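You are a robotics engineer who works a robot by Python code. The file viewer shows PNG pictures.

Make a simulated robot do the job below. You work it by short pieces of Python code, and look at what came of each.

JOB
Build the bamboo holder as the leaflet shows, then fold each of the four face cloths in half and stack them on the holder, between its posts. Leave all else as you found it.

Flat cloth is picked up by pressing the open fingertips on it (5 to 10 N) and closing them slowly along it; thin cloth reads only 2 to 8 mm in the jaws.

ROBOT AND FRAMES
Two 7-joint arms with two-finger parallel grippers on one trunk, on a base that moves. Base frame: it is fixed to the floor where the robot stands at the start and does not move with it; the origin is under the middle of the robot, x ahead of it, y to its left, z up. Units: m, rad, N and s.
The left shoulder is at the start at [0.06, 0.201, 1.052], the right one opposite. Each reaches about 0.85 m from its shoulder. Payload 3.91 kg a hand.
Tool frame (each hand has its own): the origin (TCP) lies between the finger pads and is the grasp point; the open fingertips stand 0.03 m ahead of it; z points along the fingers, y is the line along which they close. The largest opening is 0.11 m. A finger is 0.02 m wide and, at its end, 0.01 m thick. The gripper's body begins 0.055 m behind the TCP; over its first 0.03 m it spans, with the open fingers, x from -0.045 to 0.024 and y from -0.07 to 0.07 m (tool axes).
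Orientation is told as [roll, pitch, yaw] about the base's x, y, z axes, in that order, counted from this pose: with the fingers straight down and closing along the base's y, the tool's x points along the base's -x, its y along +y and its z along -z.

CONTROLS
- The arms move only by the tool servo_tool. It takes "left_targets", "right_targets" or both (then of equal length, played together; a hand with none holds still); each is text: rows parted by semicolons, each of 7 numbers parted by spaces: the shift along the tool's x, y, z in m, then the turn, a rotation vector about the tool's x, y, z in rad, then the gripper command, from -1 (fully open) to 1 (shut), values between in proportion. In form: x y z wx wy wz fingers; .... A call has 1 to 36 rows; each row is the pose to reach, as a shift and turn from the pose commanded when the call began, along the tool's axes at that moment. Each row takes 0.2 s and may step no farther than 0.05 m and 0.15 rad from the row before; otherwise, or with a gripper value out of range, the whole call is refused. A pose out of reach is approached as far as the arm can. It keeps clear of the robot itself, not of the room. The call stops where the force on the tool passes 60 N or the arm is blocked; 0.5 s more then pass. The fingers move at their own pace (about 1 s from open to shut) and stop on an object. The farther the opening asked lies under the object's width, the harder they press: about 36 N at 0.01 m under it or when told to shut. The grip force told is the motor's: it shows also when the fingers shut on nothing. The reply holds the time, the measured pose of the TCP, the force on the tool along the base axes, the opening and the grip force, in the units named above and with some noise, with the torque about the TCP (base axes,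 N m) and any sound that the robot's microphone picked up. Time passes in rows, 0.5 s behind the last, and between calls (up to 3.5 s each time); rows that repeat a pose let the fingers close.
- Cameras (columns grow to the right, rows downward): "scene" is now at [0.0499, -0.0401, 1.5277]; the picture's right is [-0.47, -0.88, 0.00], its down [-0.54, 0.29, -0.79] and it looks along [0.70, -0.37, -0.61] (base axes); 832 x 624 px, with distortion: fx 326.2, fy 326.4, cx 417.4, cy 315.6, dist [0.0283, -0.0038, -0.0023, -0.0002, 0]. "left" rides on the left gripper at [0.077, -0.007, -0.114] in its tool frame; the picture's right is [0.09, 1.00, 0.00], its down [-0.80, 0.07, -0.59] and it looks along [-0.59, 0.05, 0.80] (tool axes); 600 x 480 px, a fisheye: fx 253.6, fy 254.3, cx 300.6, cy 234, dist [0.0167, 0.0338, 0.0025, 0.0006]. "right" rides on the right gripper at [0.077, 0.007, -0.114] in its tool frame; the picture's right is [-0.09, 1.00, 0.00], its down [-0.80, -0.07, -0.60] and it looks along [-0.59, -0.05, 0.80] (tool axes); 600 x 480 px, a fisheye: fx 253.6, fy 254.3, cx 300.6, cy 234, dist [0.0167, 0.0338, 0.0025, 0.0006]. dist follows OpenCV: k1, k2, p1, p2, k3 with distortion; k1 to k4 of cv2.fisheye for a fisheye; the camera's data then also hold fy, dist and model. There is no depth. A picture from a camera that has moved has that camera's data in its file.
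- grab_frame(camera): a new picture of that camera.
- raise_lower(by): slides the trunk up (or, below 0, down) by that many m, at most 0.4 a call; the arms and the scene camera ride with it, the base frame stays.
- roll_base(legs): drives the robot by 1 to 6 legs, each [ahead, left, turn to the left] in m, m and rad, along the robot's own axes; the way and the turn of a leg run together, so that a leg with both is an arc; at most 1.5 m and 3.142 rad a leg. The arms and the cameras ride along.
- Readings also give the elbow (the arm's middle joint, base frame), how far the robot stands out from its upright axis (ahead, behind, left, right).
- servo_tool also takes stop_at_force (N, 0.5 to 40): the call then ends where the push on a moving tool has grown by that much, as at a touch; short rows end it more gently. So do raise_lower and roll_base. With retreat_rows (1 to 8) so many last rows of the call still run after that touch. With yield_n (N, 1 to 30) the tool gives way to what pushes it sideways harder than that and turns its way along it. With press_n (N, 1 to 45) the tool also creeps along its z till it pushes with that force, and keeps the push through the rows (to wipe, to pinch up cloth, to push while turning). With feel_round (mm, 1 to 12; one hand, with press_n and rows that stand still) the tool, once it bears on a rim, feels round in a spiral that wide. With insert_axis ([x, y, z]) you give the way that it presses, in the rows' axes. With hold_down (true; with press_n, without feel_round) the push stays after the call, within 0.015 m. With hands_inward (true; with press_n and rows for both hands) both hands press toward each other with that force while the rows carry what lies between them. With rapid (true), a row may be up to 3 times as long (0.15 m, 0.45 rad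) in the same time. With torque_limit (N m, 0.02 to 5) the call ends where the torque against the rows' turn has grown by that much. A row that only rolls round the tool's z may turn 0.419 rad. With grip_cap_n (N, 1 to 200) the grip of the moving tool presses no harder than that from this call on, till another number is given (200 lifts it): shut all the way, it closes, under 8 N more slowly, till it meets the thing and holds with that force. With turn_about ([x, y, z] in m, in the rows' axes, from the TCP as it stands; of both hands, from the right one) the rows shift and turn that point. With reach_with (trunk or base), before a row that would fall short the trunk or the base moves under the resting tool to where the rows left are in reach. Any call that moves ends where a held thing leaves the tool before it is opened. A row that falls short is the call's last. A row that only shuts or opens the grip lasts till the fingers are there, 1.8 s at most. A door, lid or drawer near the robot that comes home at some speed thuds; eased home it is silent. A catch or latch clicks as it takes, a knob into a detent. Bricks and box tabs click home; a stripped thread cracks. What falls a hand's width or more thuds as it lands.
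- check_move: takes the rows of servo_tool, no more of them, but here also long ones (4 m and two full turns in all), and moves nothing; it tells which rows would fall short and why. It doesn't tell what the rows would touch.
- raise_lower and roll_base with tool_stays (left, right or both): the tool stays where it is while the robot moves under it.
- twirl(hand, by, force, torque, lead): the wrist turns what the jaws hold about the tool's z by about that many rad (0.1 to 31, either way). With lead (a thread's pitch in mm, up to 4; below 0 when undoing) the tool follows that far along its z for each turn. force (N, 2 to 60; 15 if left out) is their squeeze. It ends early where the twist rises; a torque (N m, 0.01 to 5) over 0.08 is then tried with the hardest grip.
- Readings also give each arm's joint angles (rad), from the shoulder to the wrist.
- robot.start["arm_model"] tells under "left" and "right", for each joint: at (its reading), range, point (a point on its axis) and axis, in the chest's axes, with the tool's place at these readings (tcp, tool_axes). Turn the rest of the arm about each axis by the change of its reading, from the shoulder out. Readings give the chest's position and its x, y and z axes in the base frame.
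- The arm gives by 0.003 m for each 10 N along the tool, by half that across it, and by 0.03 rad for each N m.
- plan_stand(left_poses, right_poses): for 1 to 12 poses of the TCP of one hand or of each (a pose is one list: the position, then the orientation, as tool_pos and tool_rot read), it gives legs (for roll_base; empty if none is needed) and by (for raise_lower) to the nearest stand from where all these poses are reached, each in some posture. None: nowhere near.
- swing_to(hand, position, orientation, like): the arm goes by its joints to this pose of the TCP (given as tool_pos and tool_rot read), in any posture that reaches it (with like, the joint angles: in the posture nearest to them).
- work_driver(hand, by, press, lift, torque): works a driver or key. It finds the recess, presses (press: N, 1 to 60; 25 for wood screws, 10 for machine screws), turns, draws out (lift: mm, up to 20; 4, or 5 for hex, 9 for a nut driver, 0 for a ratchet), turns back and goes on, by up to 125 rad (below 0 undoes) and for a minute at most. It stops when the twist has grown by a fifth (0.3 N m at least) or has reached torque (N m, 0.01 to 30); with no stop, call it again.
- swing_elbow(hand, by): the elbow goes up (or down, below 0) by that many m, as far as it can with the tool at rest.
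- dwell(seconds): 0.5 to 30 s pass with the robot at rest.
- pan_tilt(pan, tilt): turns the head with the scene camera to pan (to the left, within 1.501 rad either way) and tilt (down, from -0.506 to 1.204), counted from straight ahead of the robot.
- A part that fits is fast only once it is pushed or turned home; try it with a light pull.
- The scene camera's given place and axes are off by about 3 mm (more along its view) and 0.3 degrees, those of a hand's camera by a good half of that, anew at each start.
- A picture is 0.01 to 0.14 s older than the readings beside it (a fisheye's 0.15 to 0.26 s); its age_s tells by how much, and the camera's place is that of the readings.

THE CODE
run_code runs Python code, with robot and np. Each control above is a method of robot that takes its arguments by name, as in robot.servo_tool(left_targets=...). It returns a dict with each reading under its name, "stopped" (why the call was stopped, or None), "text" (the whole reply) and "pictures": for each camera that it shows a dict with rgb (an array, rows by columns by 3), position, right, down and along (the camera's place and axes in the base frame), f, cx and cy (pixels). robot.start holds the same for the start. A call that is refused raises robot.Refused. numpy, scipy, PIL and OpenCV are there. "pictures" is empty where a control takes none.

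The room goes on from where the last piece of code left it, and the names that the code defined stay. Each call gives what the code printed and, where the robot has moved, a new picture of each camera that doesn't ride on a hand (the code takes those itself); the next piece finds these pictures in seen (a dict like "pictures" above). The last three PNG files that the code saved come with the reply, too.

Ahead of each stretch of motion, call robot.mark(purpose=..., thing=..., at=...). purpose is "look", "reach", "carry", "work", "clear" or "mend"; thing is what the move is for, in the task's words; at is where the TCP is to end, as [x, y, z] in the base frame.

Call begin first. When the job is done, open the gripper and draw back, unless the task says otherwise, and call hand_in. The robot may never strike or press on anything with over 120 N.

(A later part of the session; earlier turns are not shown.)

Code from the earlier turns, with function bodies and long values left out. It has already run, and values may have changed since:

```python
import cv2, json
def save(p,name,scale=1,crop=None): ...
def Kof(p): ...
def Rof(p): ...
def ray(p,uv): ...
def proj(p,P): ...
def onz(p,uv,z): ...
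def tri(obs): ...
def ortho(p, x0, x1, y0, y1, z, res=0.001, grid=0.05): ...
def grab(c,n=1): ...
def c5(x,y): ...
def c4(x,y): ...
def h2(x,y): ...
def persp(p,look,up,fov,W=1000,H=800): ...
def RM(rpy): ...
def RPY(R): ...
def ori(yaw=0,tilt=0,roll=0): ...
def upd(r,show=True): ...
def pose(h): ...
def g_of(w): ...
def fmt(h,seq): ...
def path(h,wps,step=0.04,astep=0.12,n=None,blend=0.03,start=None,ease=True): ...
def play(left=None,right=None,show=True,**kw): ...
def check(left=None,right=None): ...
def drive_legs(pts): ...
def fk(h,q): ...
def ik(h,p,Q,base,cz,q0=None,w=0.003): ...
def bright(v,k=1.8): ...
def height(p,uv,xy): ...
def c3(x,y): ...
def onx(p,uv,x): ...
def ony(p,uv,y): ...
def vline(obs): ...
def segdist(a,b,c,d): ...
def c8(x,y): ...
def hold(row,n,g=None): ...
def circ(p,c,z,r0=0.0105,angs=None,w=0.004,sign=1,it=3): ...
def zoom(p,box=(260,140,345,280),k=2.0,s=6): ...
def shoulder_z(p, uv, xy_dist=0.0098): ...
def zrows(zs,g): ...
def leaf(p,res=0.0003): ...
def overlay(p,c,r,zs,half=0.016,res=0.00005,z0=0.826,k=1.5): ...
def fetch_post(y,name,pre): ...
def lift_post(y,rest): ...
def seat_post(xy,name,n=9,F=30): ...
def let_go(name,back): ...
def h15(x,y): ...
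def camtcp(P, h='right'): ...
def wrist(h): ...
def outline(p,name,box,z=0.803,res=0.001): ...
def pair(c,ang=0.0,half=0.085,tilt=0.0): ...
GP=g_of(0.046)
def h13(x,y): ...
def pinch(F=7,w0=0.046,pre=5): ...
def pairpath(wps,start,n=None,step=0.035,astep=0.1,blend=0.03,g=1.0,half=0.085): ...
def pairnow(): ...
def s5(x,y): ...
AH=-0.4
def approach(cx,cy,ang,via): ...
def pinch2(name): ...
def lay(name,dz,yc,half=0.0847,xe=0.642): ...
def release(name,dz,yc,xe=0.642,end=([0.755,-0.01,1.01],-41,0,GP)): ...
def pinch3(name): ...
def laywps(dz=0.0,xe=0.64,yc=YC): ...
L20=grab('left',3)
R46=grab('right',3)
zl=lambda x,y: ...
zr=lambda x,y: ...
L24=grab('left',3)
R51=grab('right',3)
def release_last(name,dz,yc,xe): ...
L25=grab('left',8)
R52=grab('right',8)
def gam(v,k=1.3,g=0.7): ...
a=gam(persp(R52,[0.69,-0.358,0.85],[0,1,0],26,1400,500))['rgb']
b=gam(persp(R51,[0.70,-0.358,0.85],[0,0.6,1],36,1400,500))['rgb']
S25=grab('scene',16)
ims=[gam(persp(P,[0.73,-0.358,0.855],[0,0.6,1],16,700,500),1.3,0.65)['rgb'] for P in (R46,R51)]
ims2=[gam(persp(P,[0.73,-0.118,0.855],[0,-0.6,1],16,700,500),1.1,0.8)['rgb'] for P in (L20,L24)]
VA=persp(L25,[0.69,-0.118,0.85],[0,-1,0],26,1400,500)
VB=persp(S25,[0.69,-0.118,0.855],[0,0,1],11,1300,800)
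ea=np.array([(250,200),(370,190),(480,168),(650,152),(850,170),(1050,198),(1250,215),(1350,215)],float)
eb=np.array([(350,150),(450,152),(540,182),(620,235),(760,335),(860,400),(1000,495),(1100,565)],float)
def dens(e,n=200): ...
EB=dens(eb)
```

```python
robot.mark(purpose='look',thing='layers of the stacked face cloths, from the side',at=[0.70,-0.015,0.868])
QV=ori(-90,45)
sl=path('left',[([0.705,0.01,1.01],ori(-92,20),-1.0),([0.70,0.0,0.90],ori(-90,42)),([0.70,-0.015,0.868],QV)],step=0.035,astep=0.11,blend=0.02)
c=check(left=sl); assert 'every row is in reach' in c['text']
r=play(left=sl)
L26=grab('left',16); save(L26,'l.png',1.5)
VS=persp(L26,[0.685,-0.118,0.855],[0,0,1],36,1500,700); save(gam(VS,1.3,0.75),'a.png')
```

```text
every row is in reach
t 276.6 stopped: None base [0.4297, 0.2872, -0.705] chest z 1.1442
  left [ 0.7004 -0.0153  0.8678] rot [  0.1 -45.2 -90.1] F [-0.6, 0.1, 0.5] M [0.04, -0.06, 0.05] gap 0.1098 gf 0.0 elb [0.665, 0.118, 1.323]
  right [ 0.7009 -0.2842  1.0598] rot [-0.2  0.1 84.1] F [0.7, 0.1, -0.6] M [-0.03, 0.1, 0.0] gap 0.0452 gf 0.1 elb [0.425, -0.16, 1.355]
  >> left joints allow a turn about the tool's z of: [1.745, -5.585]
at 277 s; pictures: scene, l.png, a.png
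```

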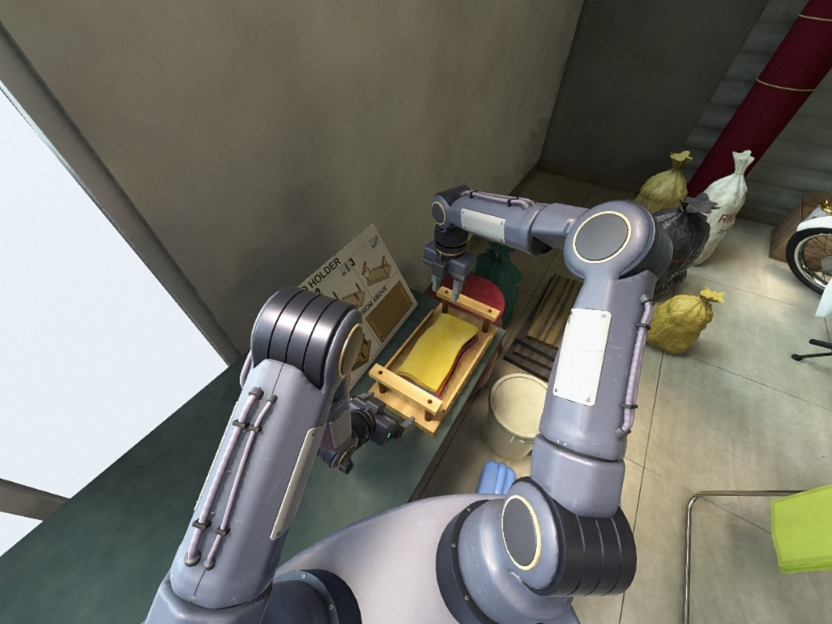

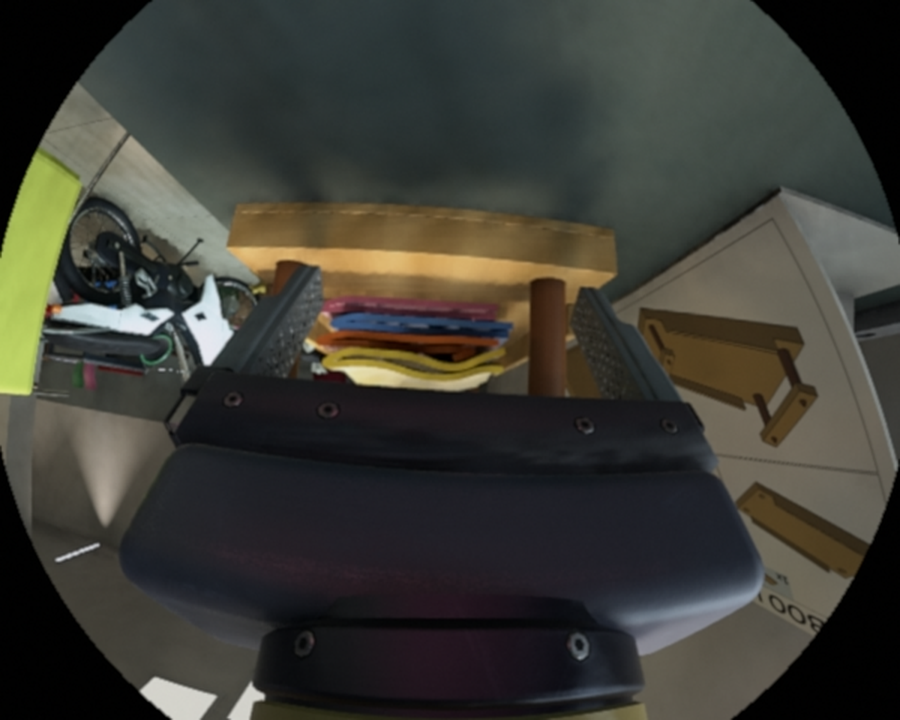

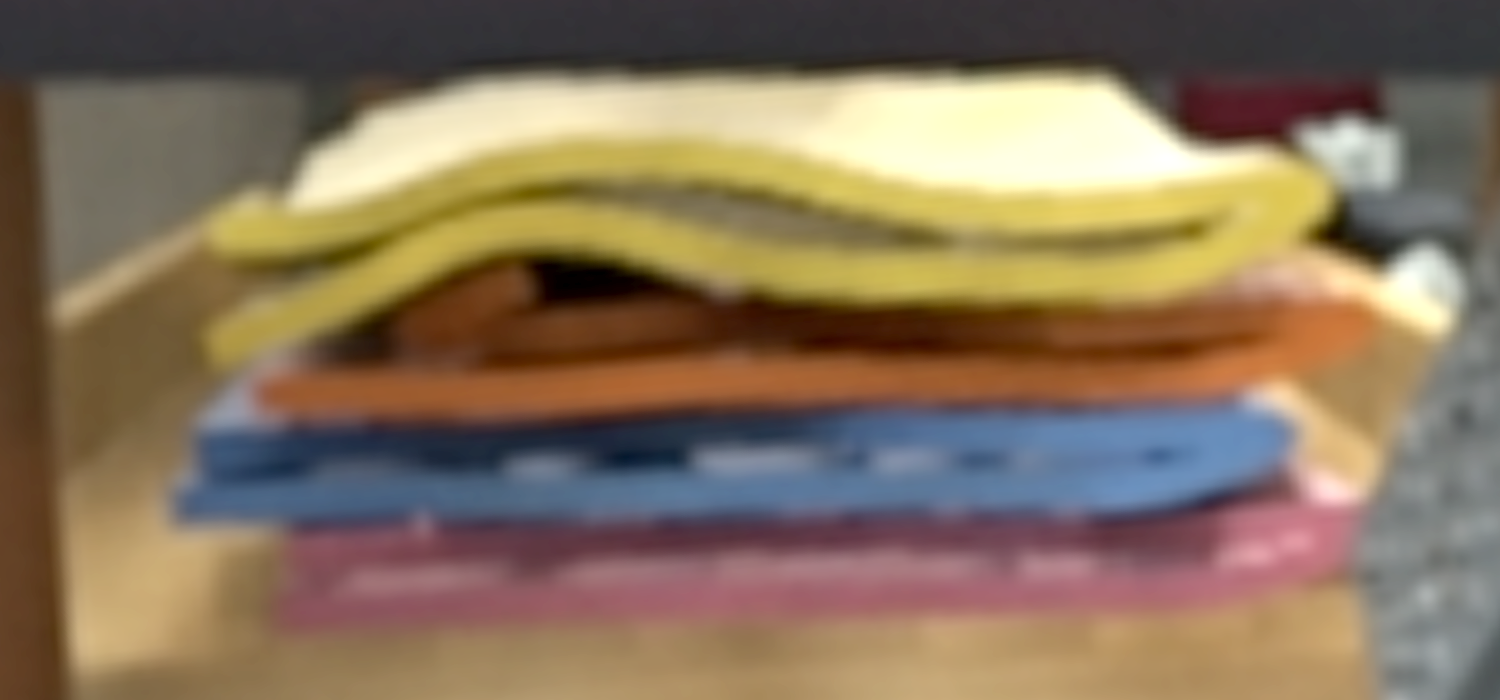

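```python
for nm,uv in dict(yel_tip=(1330,195),yel_top=(1270,160),yel_under=(1250,262),yel_topmid=(1050,200),yel_botmid=(1050,300),or_tip=(1375,315),or_top=(1300,300),blue_tip=(1295,435),pink_tip=(1365,510),pink_bot=(800,605),flap_end=(525,270),flap_hinge=(400,330),or_low=(255,385),blue_far=(190,470),yel_far=(210,240),hump=(620,145)).items():
    print(nm,ony(VS,[uv],-0.119)[0])
S26=grab('scene',12)
save(gam(persp(S26,[0.63,-0.24,0.86],[0,0,1],17,1200,1000),1.2,0.8),'a.png')
save(np.vstack([ortho(gam(P),0.59,0.66,-0.39,-0.09,0.868,0.00022,0.01) for P in (L25,R52,S26)]),'b.png')
```

```text
yel_tip [ 0.6237 -0.119   0.871 ]
yel_top [ 0.6303 -0.119   0.8748]
yel_under [ 0.632 -0.119  0.864]
yel_topmid [ 0.6534 -0.119   0.8706]
yel_botmid [ 0.6532 -0.119   0.86  ]
or_tip [ 0.6184 -0.119   0.8582]
or_top [ 0.6265 -0.119   0.8599]
blue_tip [ 0.6265 -0.119   0.8453]
pink_tip [ 0.6186 -0.119   0.837 ]
pink_bot [ 0.6796 -0.119   0.827 ]
flap_end [ 0.7085 -0.119   0.8635]
flap_hinge [ 0.7217 -0.119   0.8572]
or_low [ 0.737  -0.119   0.8514]
blue_far [ 0.7441 -0.119   0.8424]
yel_far [ 0.7411 -0.119   0.8667]
hump [ 0.6985 -0.119   0.8765]
at 277 s; pictures: a.png, b.png
```

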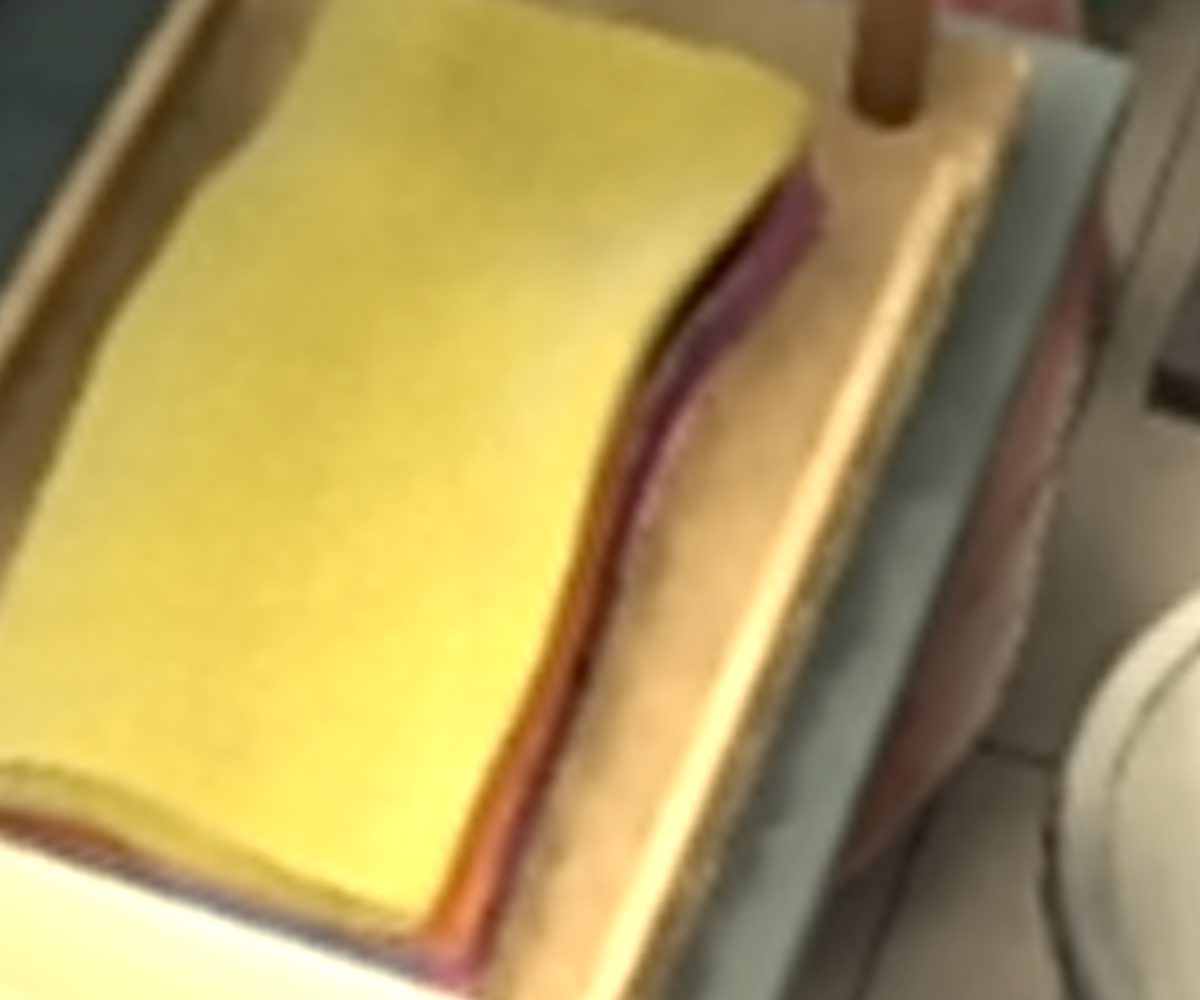

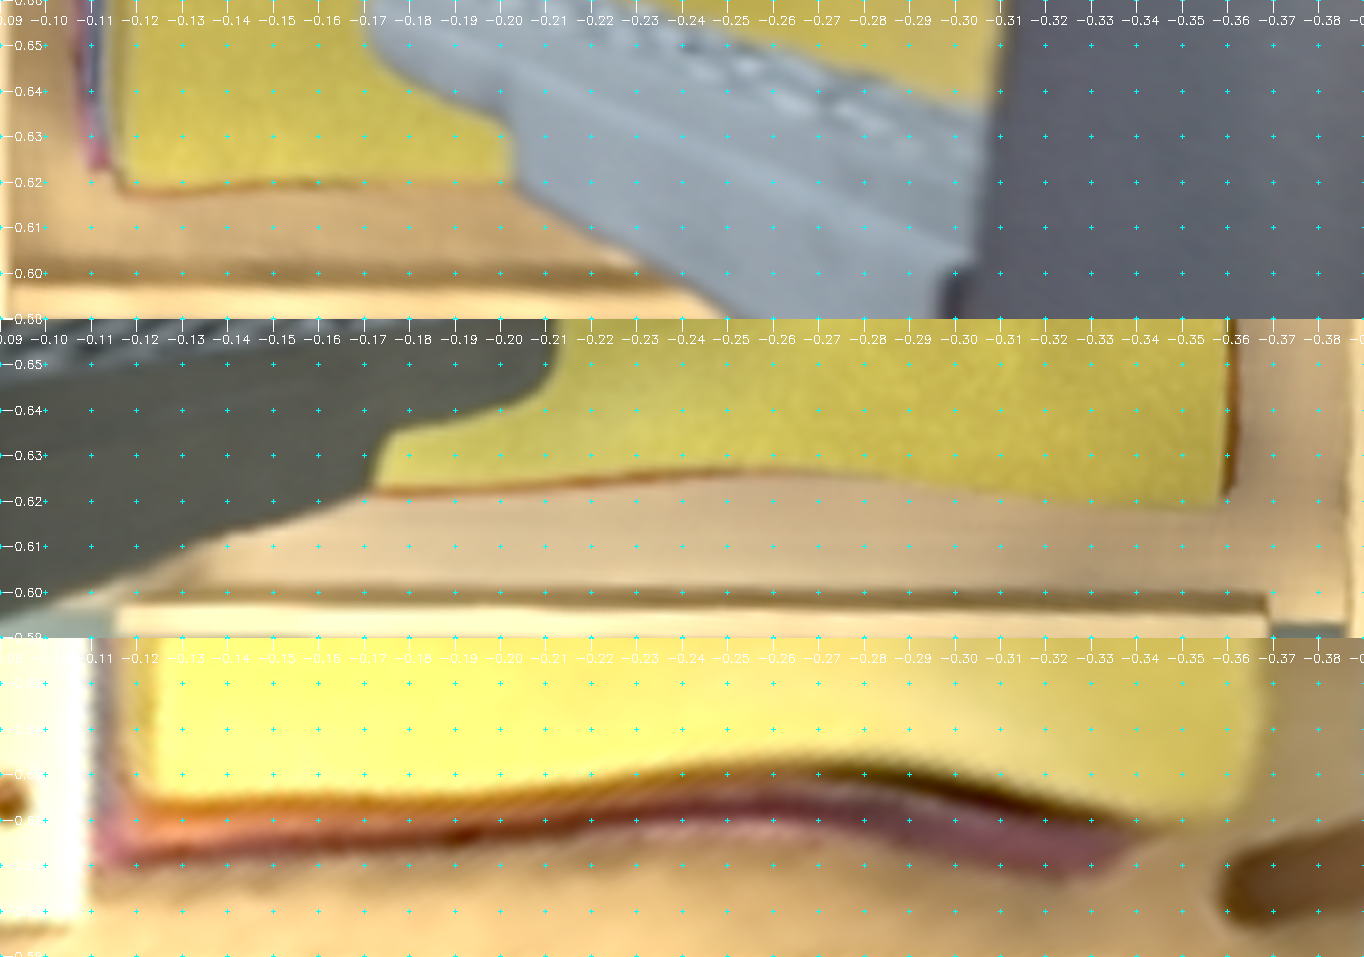

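```python
TS=55; GS=0.024; HS=0.0975; YS=-0.2375
def C_of_low(x,z,t=TS,g=GS): return np.array([x+g/2*np.cos(np.radians(t)),YS,z+g/2*np.sin(np.radians(t))])
Cpre=C_of_low(0.603,0.867); print(Cpre)
(pl,Ql),(pr,Qr)=pair(Cpre,AH,HS,TS)
(pl2,Ql2),(pr2,Qr2)=pair([0.615,YS,0.975],AH,HS,35)
gs_=g_of(GS)
sl=path('left',[([0.695,0.0,0.93],ori(-90,35),-0.6),([0.665,-0.03,1.02],ori(-90,8,10),g_of(0.04)),(pl2,Ql2,gs_),(pl,Ql,gs_)],step=0.032,astep=0.11,blend=0.015)
sr=path('right',[(pr2,Qr2,gs_),(pr,Qr,gs_)],n=len(sl),blend=0.01)
(pl3,Ql3),(pr3,Qr3)=pair(C_of_low(0.634,0.863),AH,HS,TS)
c=check(left=sl+[(pl3,Ql3,gs_)],right=sr+[(pr3,Qr3,gs_)]); print(len(sl))
for a_ in sl[::2]: print((a_[0]+0.03*a_[1][:,2]).round(3),(a_[0]+a_[1]@[0.086,-0.007,-0.126]).round(3))
```

```text
[ 0.6099 -0.2375  0.8768]
every row is in reach
16
[ 0.699 -0.032  0.862] [0.692 0.137 0.918]
[ 0.693 -0.019  0.912] [0.684 0.138 0.997]
[ 0.683 -0.026  0.947] [0.663 0.111 1.059]
[ 0.673 -0.033  0.982] [0.641 0.08  1.117]
[ 0.652 -0.071  0.985] [0.596 0.029 1.122]
[ 0.627 -0.118  0.978] [ 0.544 -0.028  1.107]
[ 0.614 -0.14   0.944] [ 0.507 -0.053  1.057]
[ 0.611 -0.14   0.889] [ 0.484 -0.053  0.979]
at 277 s; pictures: scene
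```

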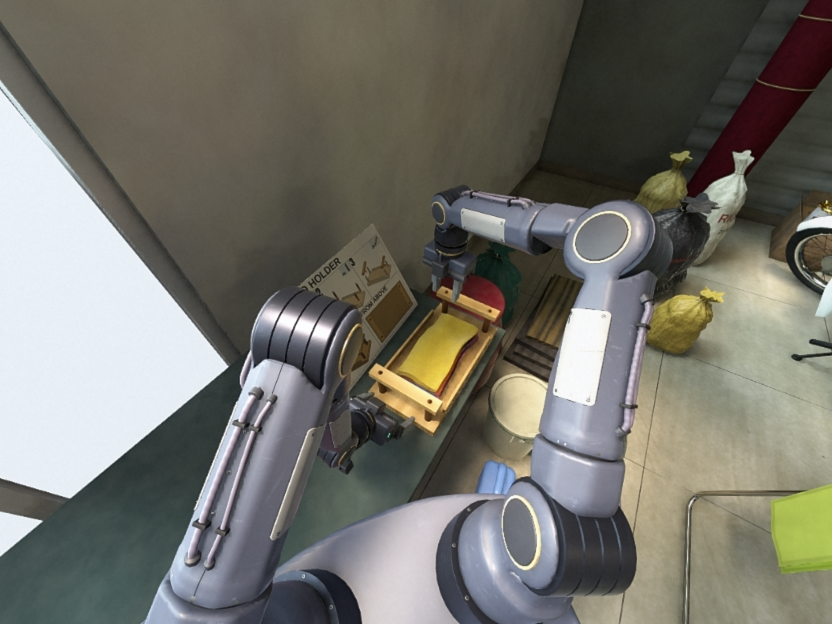

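```python
import inspect
L=grab('left',3); R=grab('right',3); S=grab('scene',3)
print(pose('left'),pose('right'))
```

```text
(array([ 0.7004, -0.0153,  0.8678]), array([[ 0.0016,  1.    ,  0.0004],
       [ 0.7046, -0.0008, -0.7097],
       [-0.7096,  0.0014, -0.7046]])) (array([ 0.7009, -0.2842,  1.0598]), array([[-0.1026, -0.9947,  0.0028],
       [-0.9947,  0.1026, -0.0023],
       [ 0.002 , -0.003 , -1.    ]]))
at 277 s; pictures: none, as the robot has not moved
```

```python
V=persp(L,[0.685,-0.118,0.855],[0,0,1],36,1500,700)
from PIL import Image
Image.fromarray(V['rgb']).save('/tmp/a.png')
Image.fromarray(R['rgb']).resize((1200,960),Image.BICUBIC).save('/tmp/b.png')
Image.fromarray(S['rgb']).resize((1248,936),Image.BICUBIC).save('/tmp/c.png')
print(len(sl),len(sr)); 
for a,b in zip(sl,sr): print(np.round(a[0],3),np.round(a[1][:,2],2),round(a[2],2),'|',np.round(b[0],3),np.round(b[1][:,2],2),round(b[2],2))
```

```text
16 16
[ 0.699 -0.011  0.884] [ 0.   -0.68 -0.74] -0.9 | [ 0.695 -0.287  1.056] [ 0.04 -0.   -1.  ] 0.19
[ 0.696 -0.004  0.913] [ 0.   -0.61 -0.79] -0.71 | [ 0.684 -0.292  1.05 ] [ 0.1  -0.01 -0.99] 0.23
[ 0.692 -0.003  0.937] [ 0.01 -0.54 -0.84] -0.53 | [ 0.673 -0.298  1.044] [ 0.16 -0.01 -0.99] 0.27
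[ 0.686 -0.009  0.956] [ 0.05 -0.46 -0.89] -0.35 | [ 0.662 -0.303  1.037] [ 0.23 -0.01 -0.97] 0.31
[ 0.68  -0.015  0.974] [ 0.09 -0.37 -0.93] -0.17 | [ 0.652 -0.308  1.031] [ 0.29 -0.01 -0.96] 0.35
[ 0.674 -0.021  0.993] [ 0.12 -0.28 -0.95] 0.01 | [ 0.641 -0.314  1.025] [ 0.35 -0.01 -0.94] 0.4
[ 0.668 -0.027  1.011] [ 0.16 -0.18 -0.97] 0.19 | [ 0.63  -0.319  1.019] [ 0.41 -0.01 -0.91] 0.44
[ 0.657 -0.043  1.018] [ 0.22 -0.12 -0.97] 0.31 | [ 0.619 -0.324  1.012] [ 0.46 -0.01 -0.89] 0.48
[ 0.642 -0.068  1.013] [ 0.32 -0.09 -0.94] 0.37 | [ 0.608 -0.329  1.006] [ 0.52 -0.01 -0.85] 0.52
[ 0.627 -0.093  1.008] [ 0.41 -0.06 -0.91] 0.44 | [ 0.598 -0.334  0.998] [ 0.57 -0.   -0.82] 0.56
[ 0.612 -0.117  1.004] [ 0.5  -0.03 -0.87] 0.5 | [ 0.595 -0.335  0.981] [ 0.62 -0.   -0.78] 0.56
[ 0.599 -0.137  0.994] [ 0.58 -0.   -0.81] 0.56 | [ 0.593 -0.335  0.961] [ 0.67 -0.   -0.74] 0.56
[ 0.595 -0.14   0.967] [ 0.66 -0.   -0.75] 0.56 | [ 0.59  -0.335  0.942] [ 0.72 -0.01 -0.69] 0.56
[ 0.591 -0.14   0.937] [ 0.73 -0.01 -0.68] 0.56 | [ 0.588 -0.335  0.922] [ 0.76 -0.01 -0.65] 0.56
[ 0.588 -0.14   0.907] [ 0.79 -0.01 -0.61] 0.56 | [ 0.586 -0.335  0.903] [ 0.8  -0.01 -0.6 ] 0.56
[ 0.586 -0.14   0.894] [ 0.82 -0.01 -0.57] 0.56 | [ 0.585 -0.335  0.894] [ 0.82 -0.01 -0.57] 0.56
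at 277 s; pictures: a.png, b.png, c.png
```

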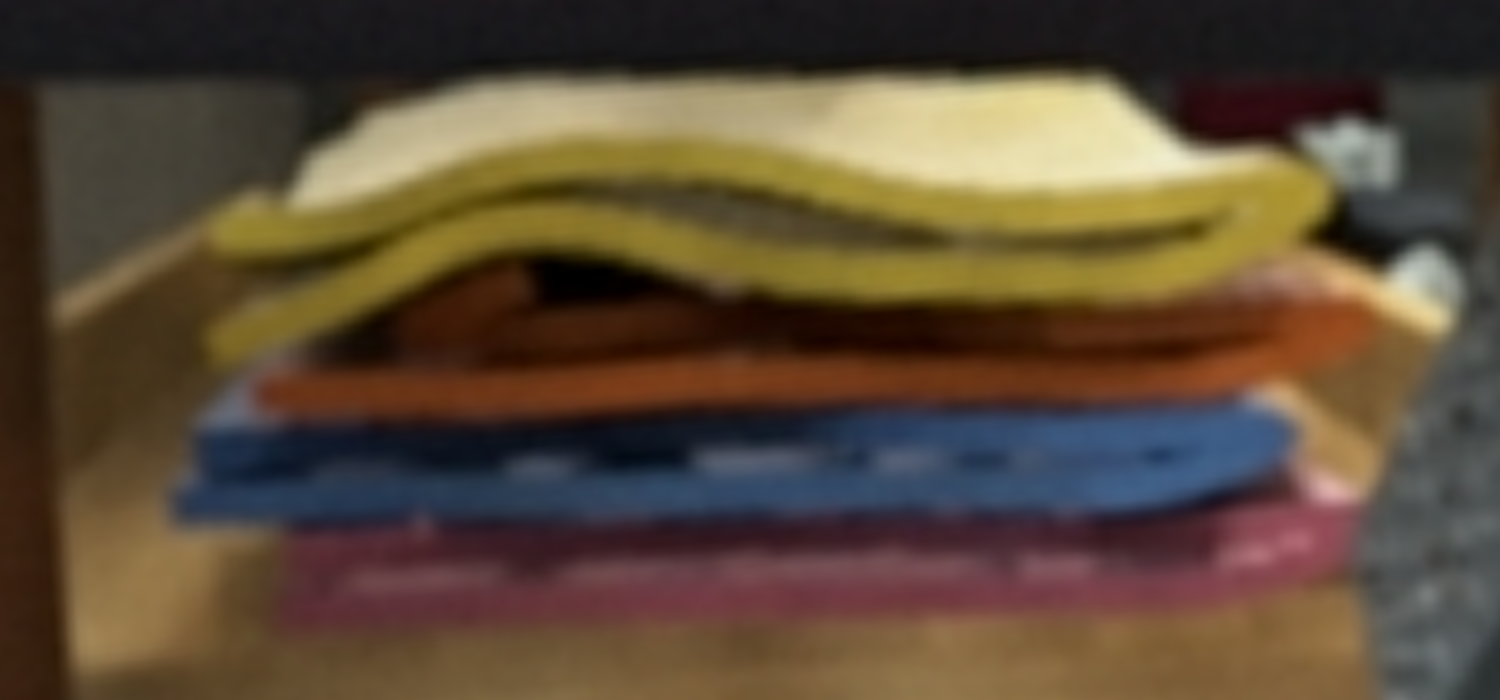

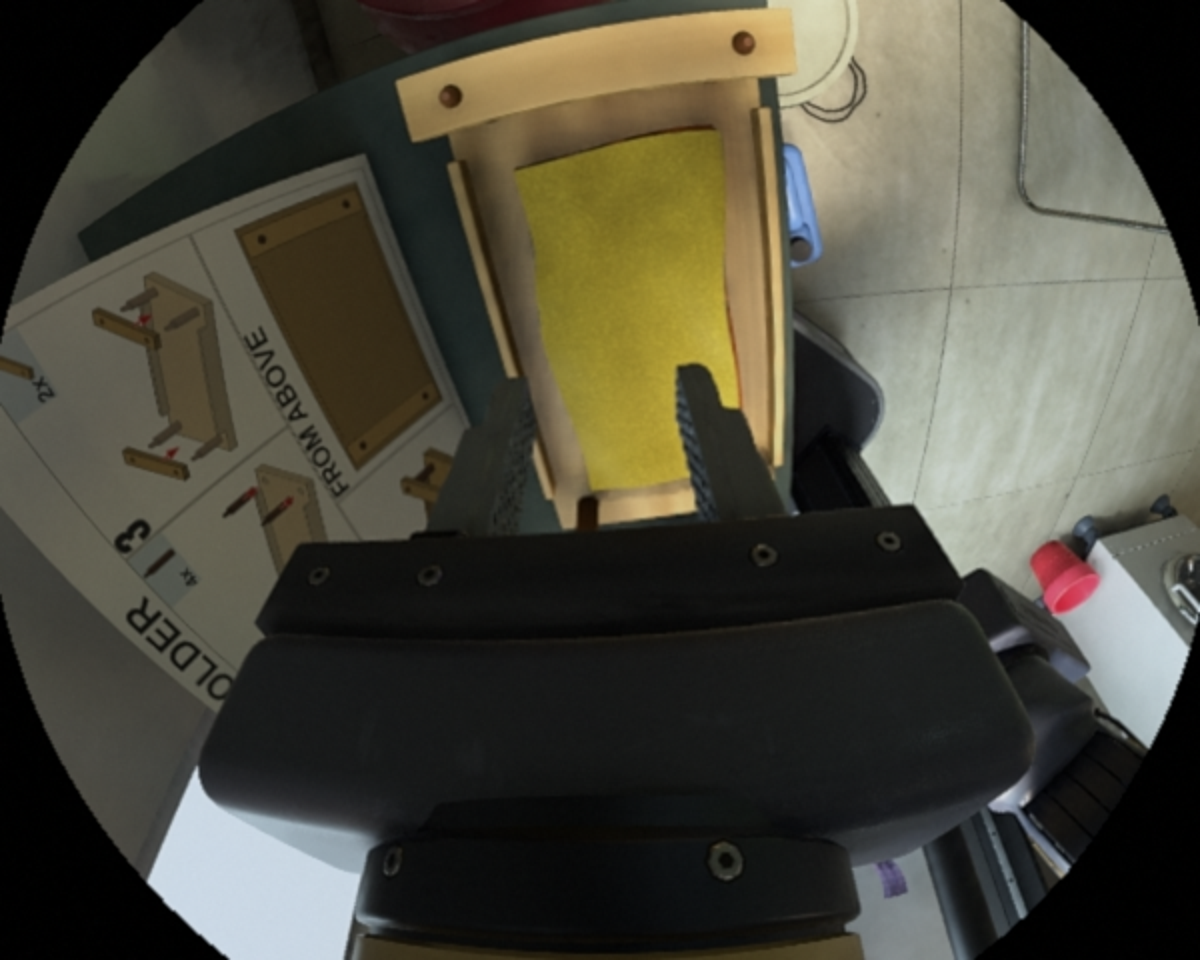

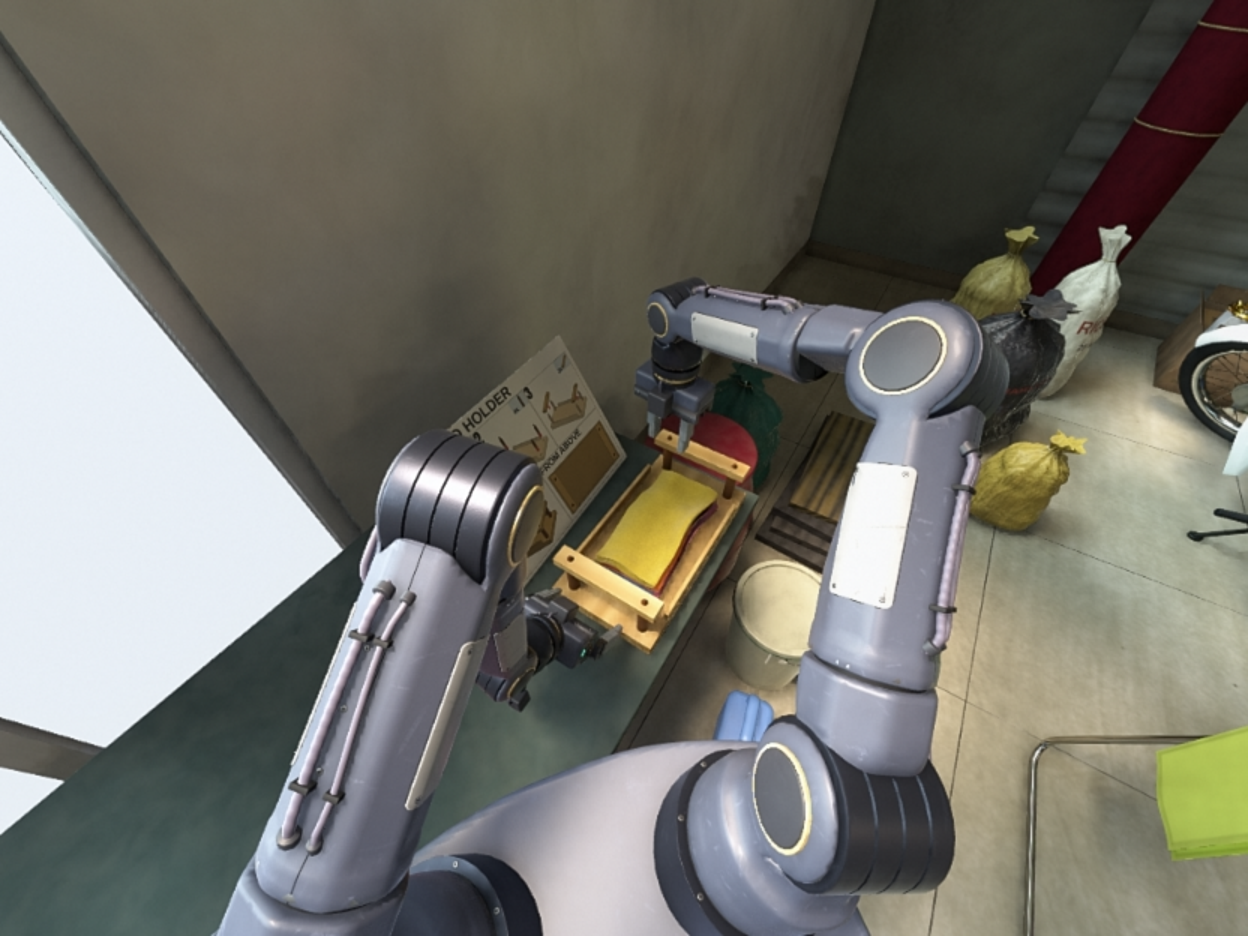

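```python
robot.mark(purpose='mend',thing="yellow face cloth, to lift it off the orange cloth's turned-back hem",at=sr[-1][0].tolist())
c=check(left=sl,right=sr)
assert 'every row is in reach' in c['text']
r=play(left=sl,right=sr)
L=grab('left',3); R=grab('right',3)
Image.fromarray(L['rgb']).resize((1200,960),Image.BICUBIC).save('/tmp/a.png')
Image.fromarray(R['rgb']).resize((1200,960),Image.BICUBIC).save('/tmp/b.png')
print(pairnow())
```

```text
every row is in reach
t 280.5 stopped: None base [0.4297, 0.2872, -0.705] chest z 1.1452
  left [ 0.5858 -0.1404  0.8936] rot [ 55.    0.1 -90.4] F [-0.3, 0.1, -0.1] M [-0.02, -0.04, -0.03] gap 0.0239 gf 0.0 elb [0.465, 0.1, 1.211]
  right [ 0.5844 -0.3343  0.8941] rot [-54.8   0.1  89.5] F [0.4, 0.3, -0.7] M [-0.03, -0.05, -0.04] gap 0.0241 gf 0.1 elb [0.164, -0.191, 1.131]
  >> left joints allow a turn about the tool's z of: [3.84, 0.0]
  >> right joints allow a turn about the tool's z of: [6.283, -0.349]
(array([ 0.6096, -0.2375,  0.8766]), np.float64(-0.43408825908290327), np.float64(0.0970067665062932))
at 280 s; pictures: scene, a.png, b.png
```

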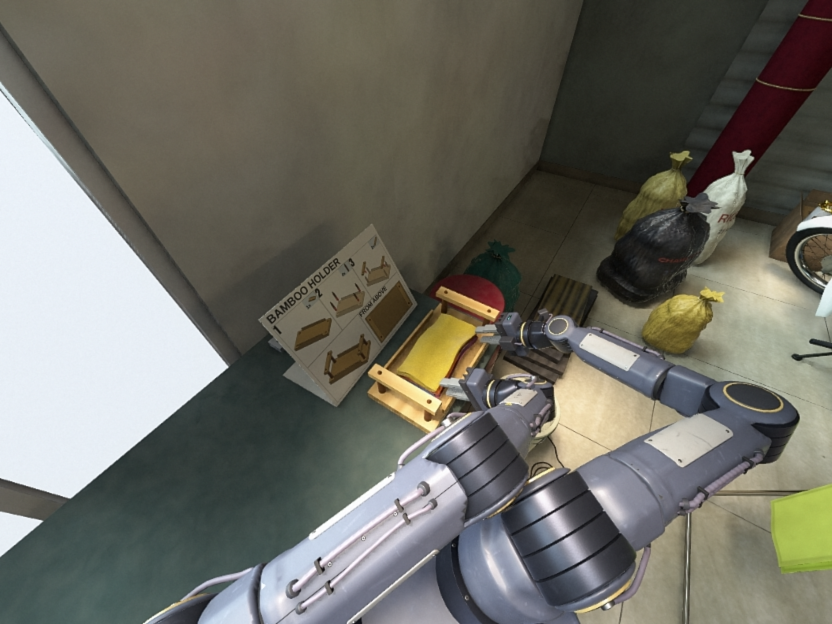

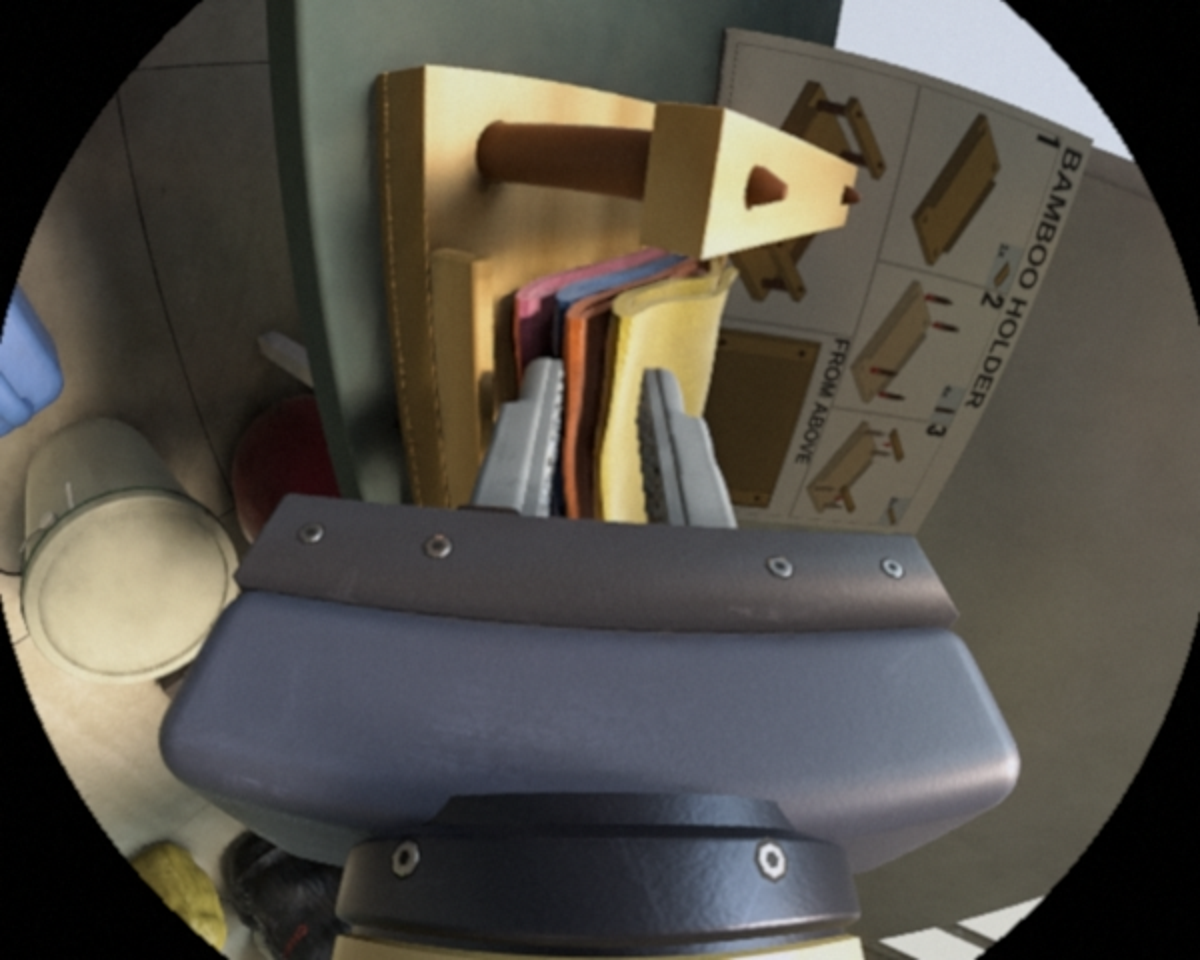

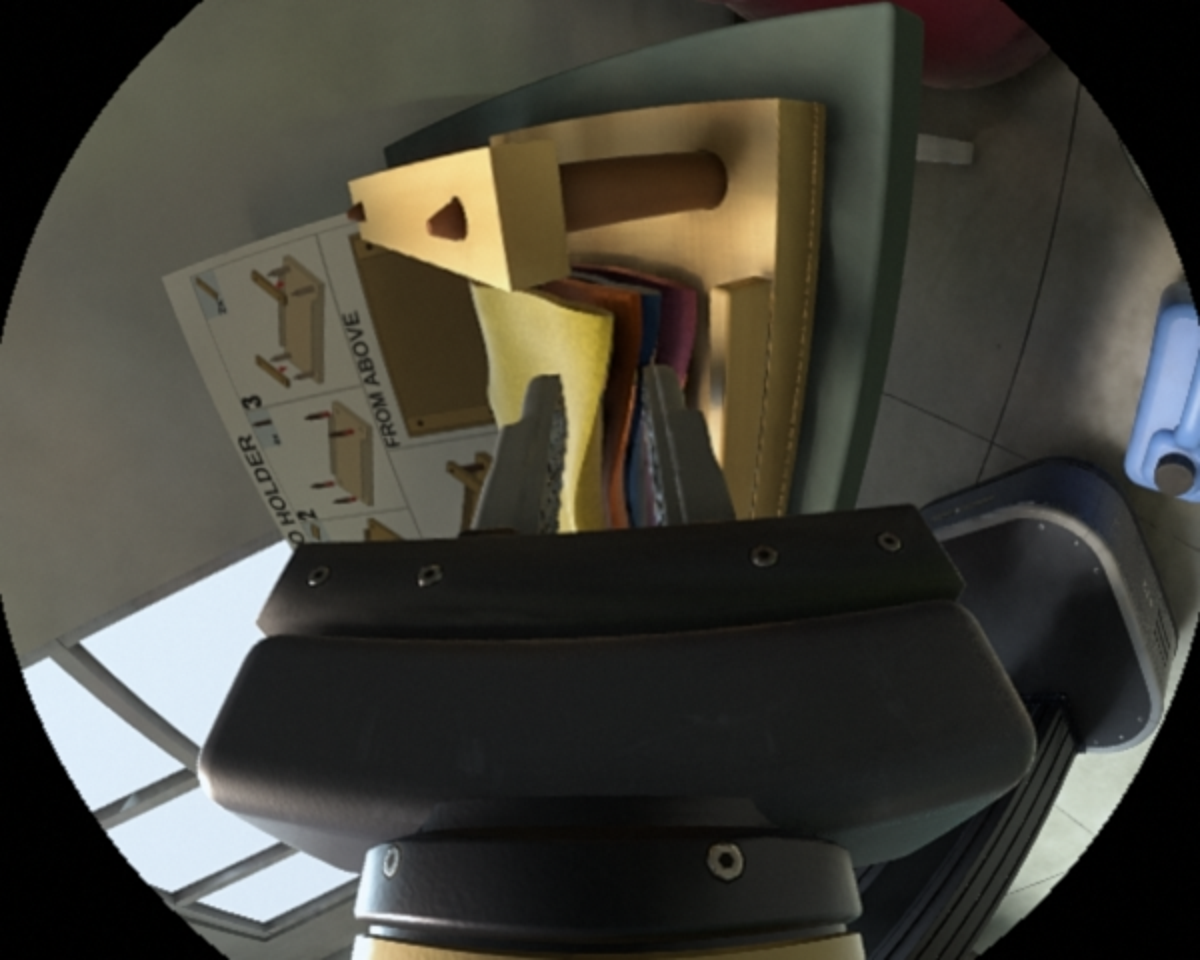

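```python
def ov(p,pts,look,fov=40,W=1100,H=900):
    V=persp(p,look,[0,0,1],fov,W,H); im=V['rgb'].copy()
    for P,col in pts:
        uv=proj(V,np.array(P,float))
        for u in uv: cv2.circle(im,(int(round(u[0])),int(round(u[1]))),3,col,-1)
    return V,im
def tips(h):
    p,Q=pose(h); out=[]
    for sy in (-1,1):
        for sx in (-1,1):
            for t in (0,0.01): out.append(p+Q@[sx*0.01,sy*(0.012+t),0.03])
    return out
ys=np.arange(-0.15,-0.115,0.005)
VL,a=ov(L,[([[0.622,y,0.871] for y in ys],(255,0,0)),([[0.618,y,0.858] for y in ys],(0,255,0)),(tips('left'),(0,255,255))],[0.62,-0.135,0.865])
ys=np.arange(-0.36,-0.32,0.005)
VR,b=ov(R,[([[0.6195,y,0.868] for y in ys],(255,0,0)),([[0.618,y,0.858] for y in ys],(0,255,0)),(tips('right'),(0,255,255))],[0.62,-0.34,0.865])
Image.fromarray(a).save('/tmp/a.png'); Image.fromarray(b).save('/tmp/b.png')
print(L['position'],R['position'])
```

```text
[ 0.4888 -0.0616  0.9536] [ 0.4863 -0.41    0.9554]
at 280 s; pictures: a.png, b.png
```

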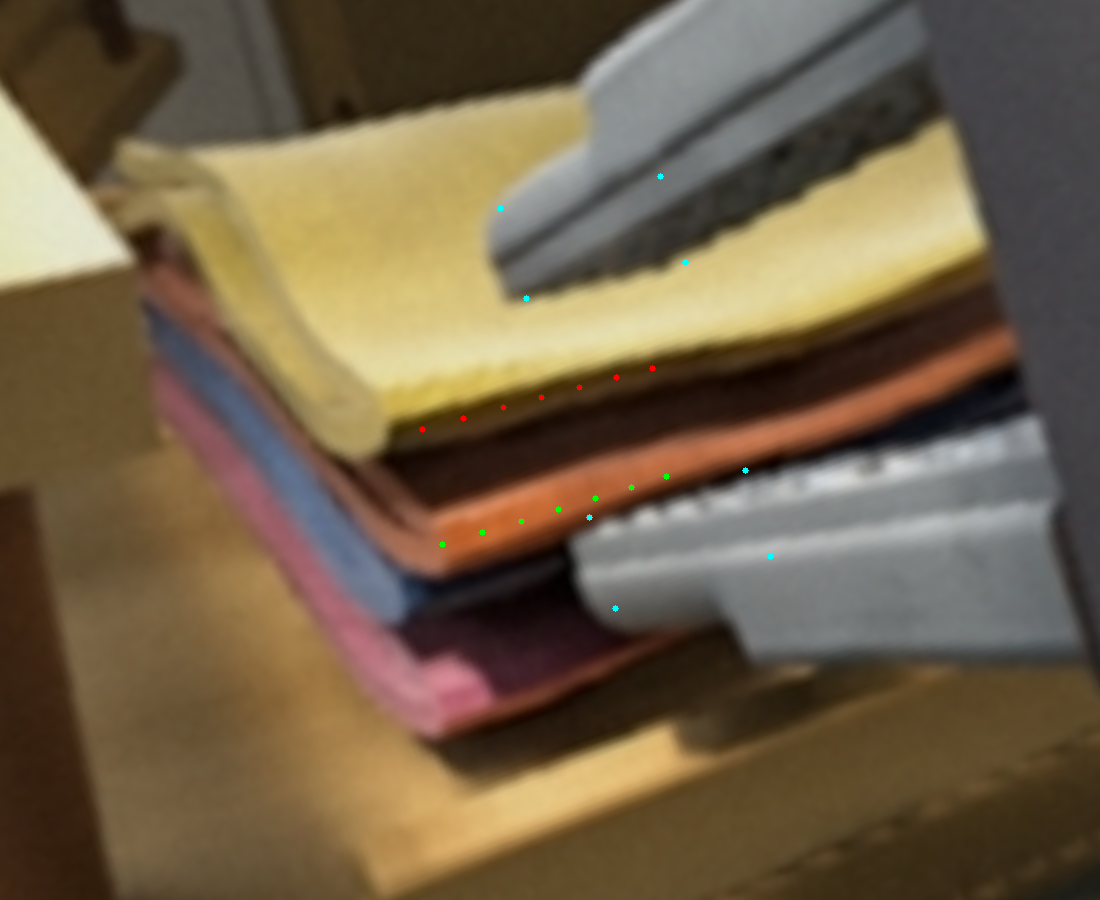

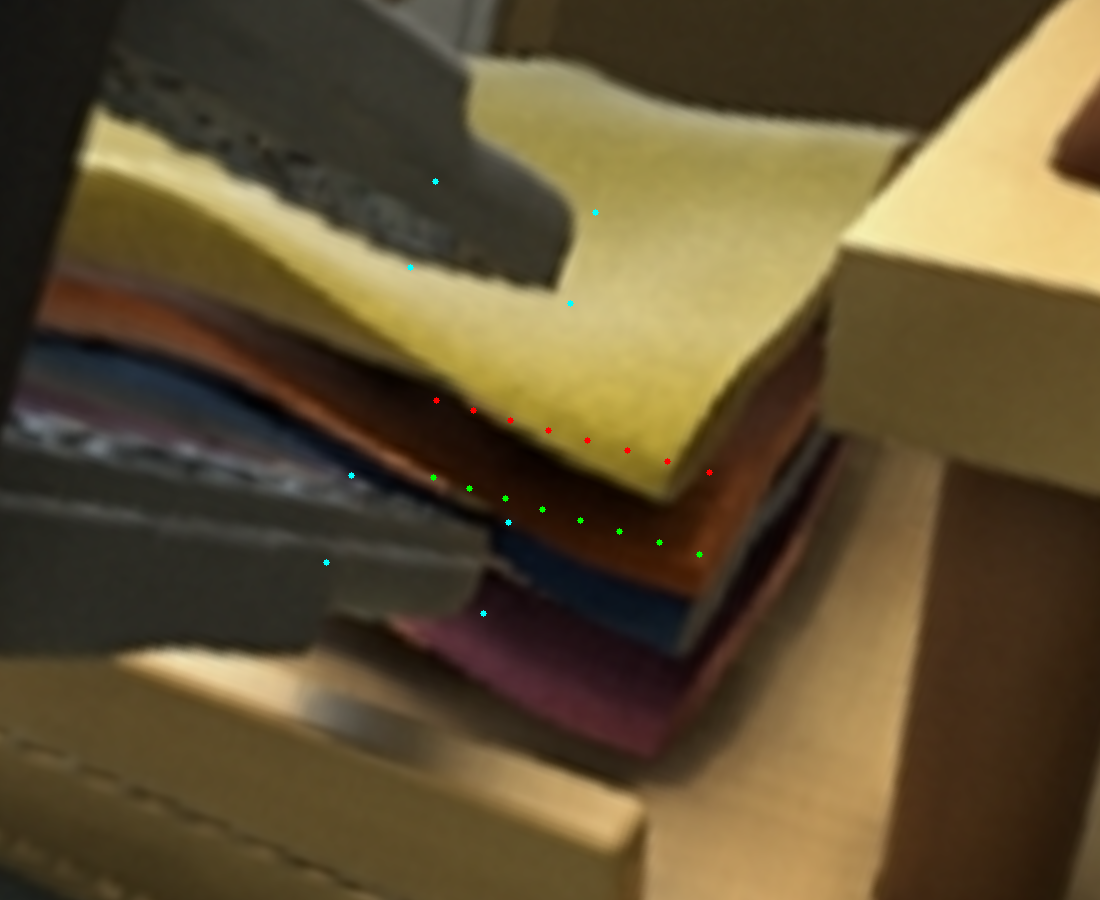

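```python
gS=g_of(GS)
def lowp(i,x,z,t=TS,g=GS):
    p,Q=pair(C_of_low(x,z,t,g),AH,HS,t)[i]; return (p,Q,gS)
wl=[(0.608,0.867),(0.615,0.867),(0.6205,0.8665),(0.625,0.8635),(0.629,0.8615),(0.633,0.8612),(0.636,0.861)]
wr=[(0.608,0.866),(0.614,0.8648),(0.619,0.864),(0.6235,0.8615),(0.6275,0.860),(0.6315,0.8597),(0.6345,0.8595)]
al=[lowp(0,*w) for w in wl]; ar=[lowp(1,*w) for w in wr]
c=check(left=al,right=ar); assert 'every row is in reach' in c['text']
robot.mark(purpose='mend',thing='yellow face cloth, fingers slid round its fold',at=ar[-1][0].tolist())
r=play(left=al,right=ar,stop_at_force=8)
L=grab('left',3); R=grab('right',3)
VL,a=ov(L,[(tips('left'),(0,255,255))],[0.625,-0.135,0.865])
VR,b=ov(R,[(tips('right'),(0,255,255))],[0.625,-0.34,0.865])
Image.fromarray(a).save('/tmp/a.png'); Image.fromarray(b).save('/tmp/b.png')
```

```text
every row is in reach
t 282.5 stopped: None base [0.4297, 0.2872, -0.705] chest z 1.1452
  left [ 0.6193 -0.1395  0.8877] rot [ 55.    0.1 -90.4] F [-0.4, 0.1, 0.2] M [-0.01, -0.06, -0.03] gap 0.0239 gf 0.0 elb [0.478, 0.095, 1.215]
  right [ 0.6156 -0.3358  0.8868] rot [-55.2  -0.3  89.9] F [-0.3, 0.1, -0.4] M [0.0, -0.08, 0.0] gap 0.0241 gf 0.1 elb [0.187, -0.204, 1.118]
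  >> left joints allow a turn about the tool's z of: [3.84, -0.524]
  >> right joints allow a turn about the tool's z of: [6.283, -0.524]
at 282 s; pictures: scene, a.png, b.png
```

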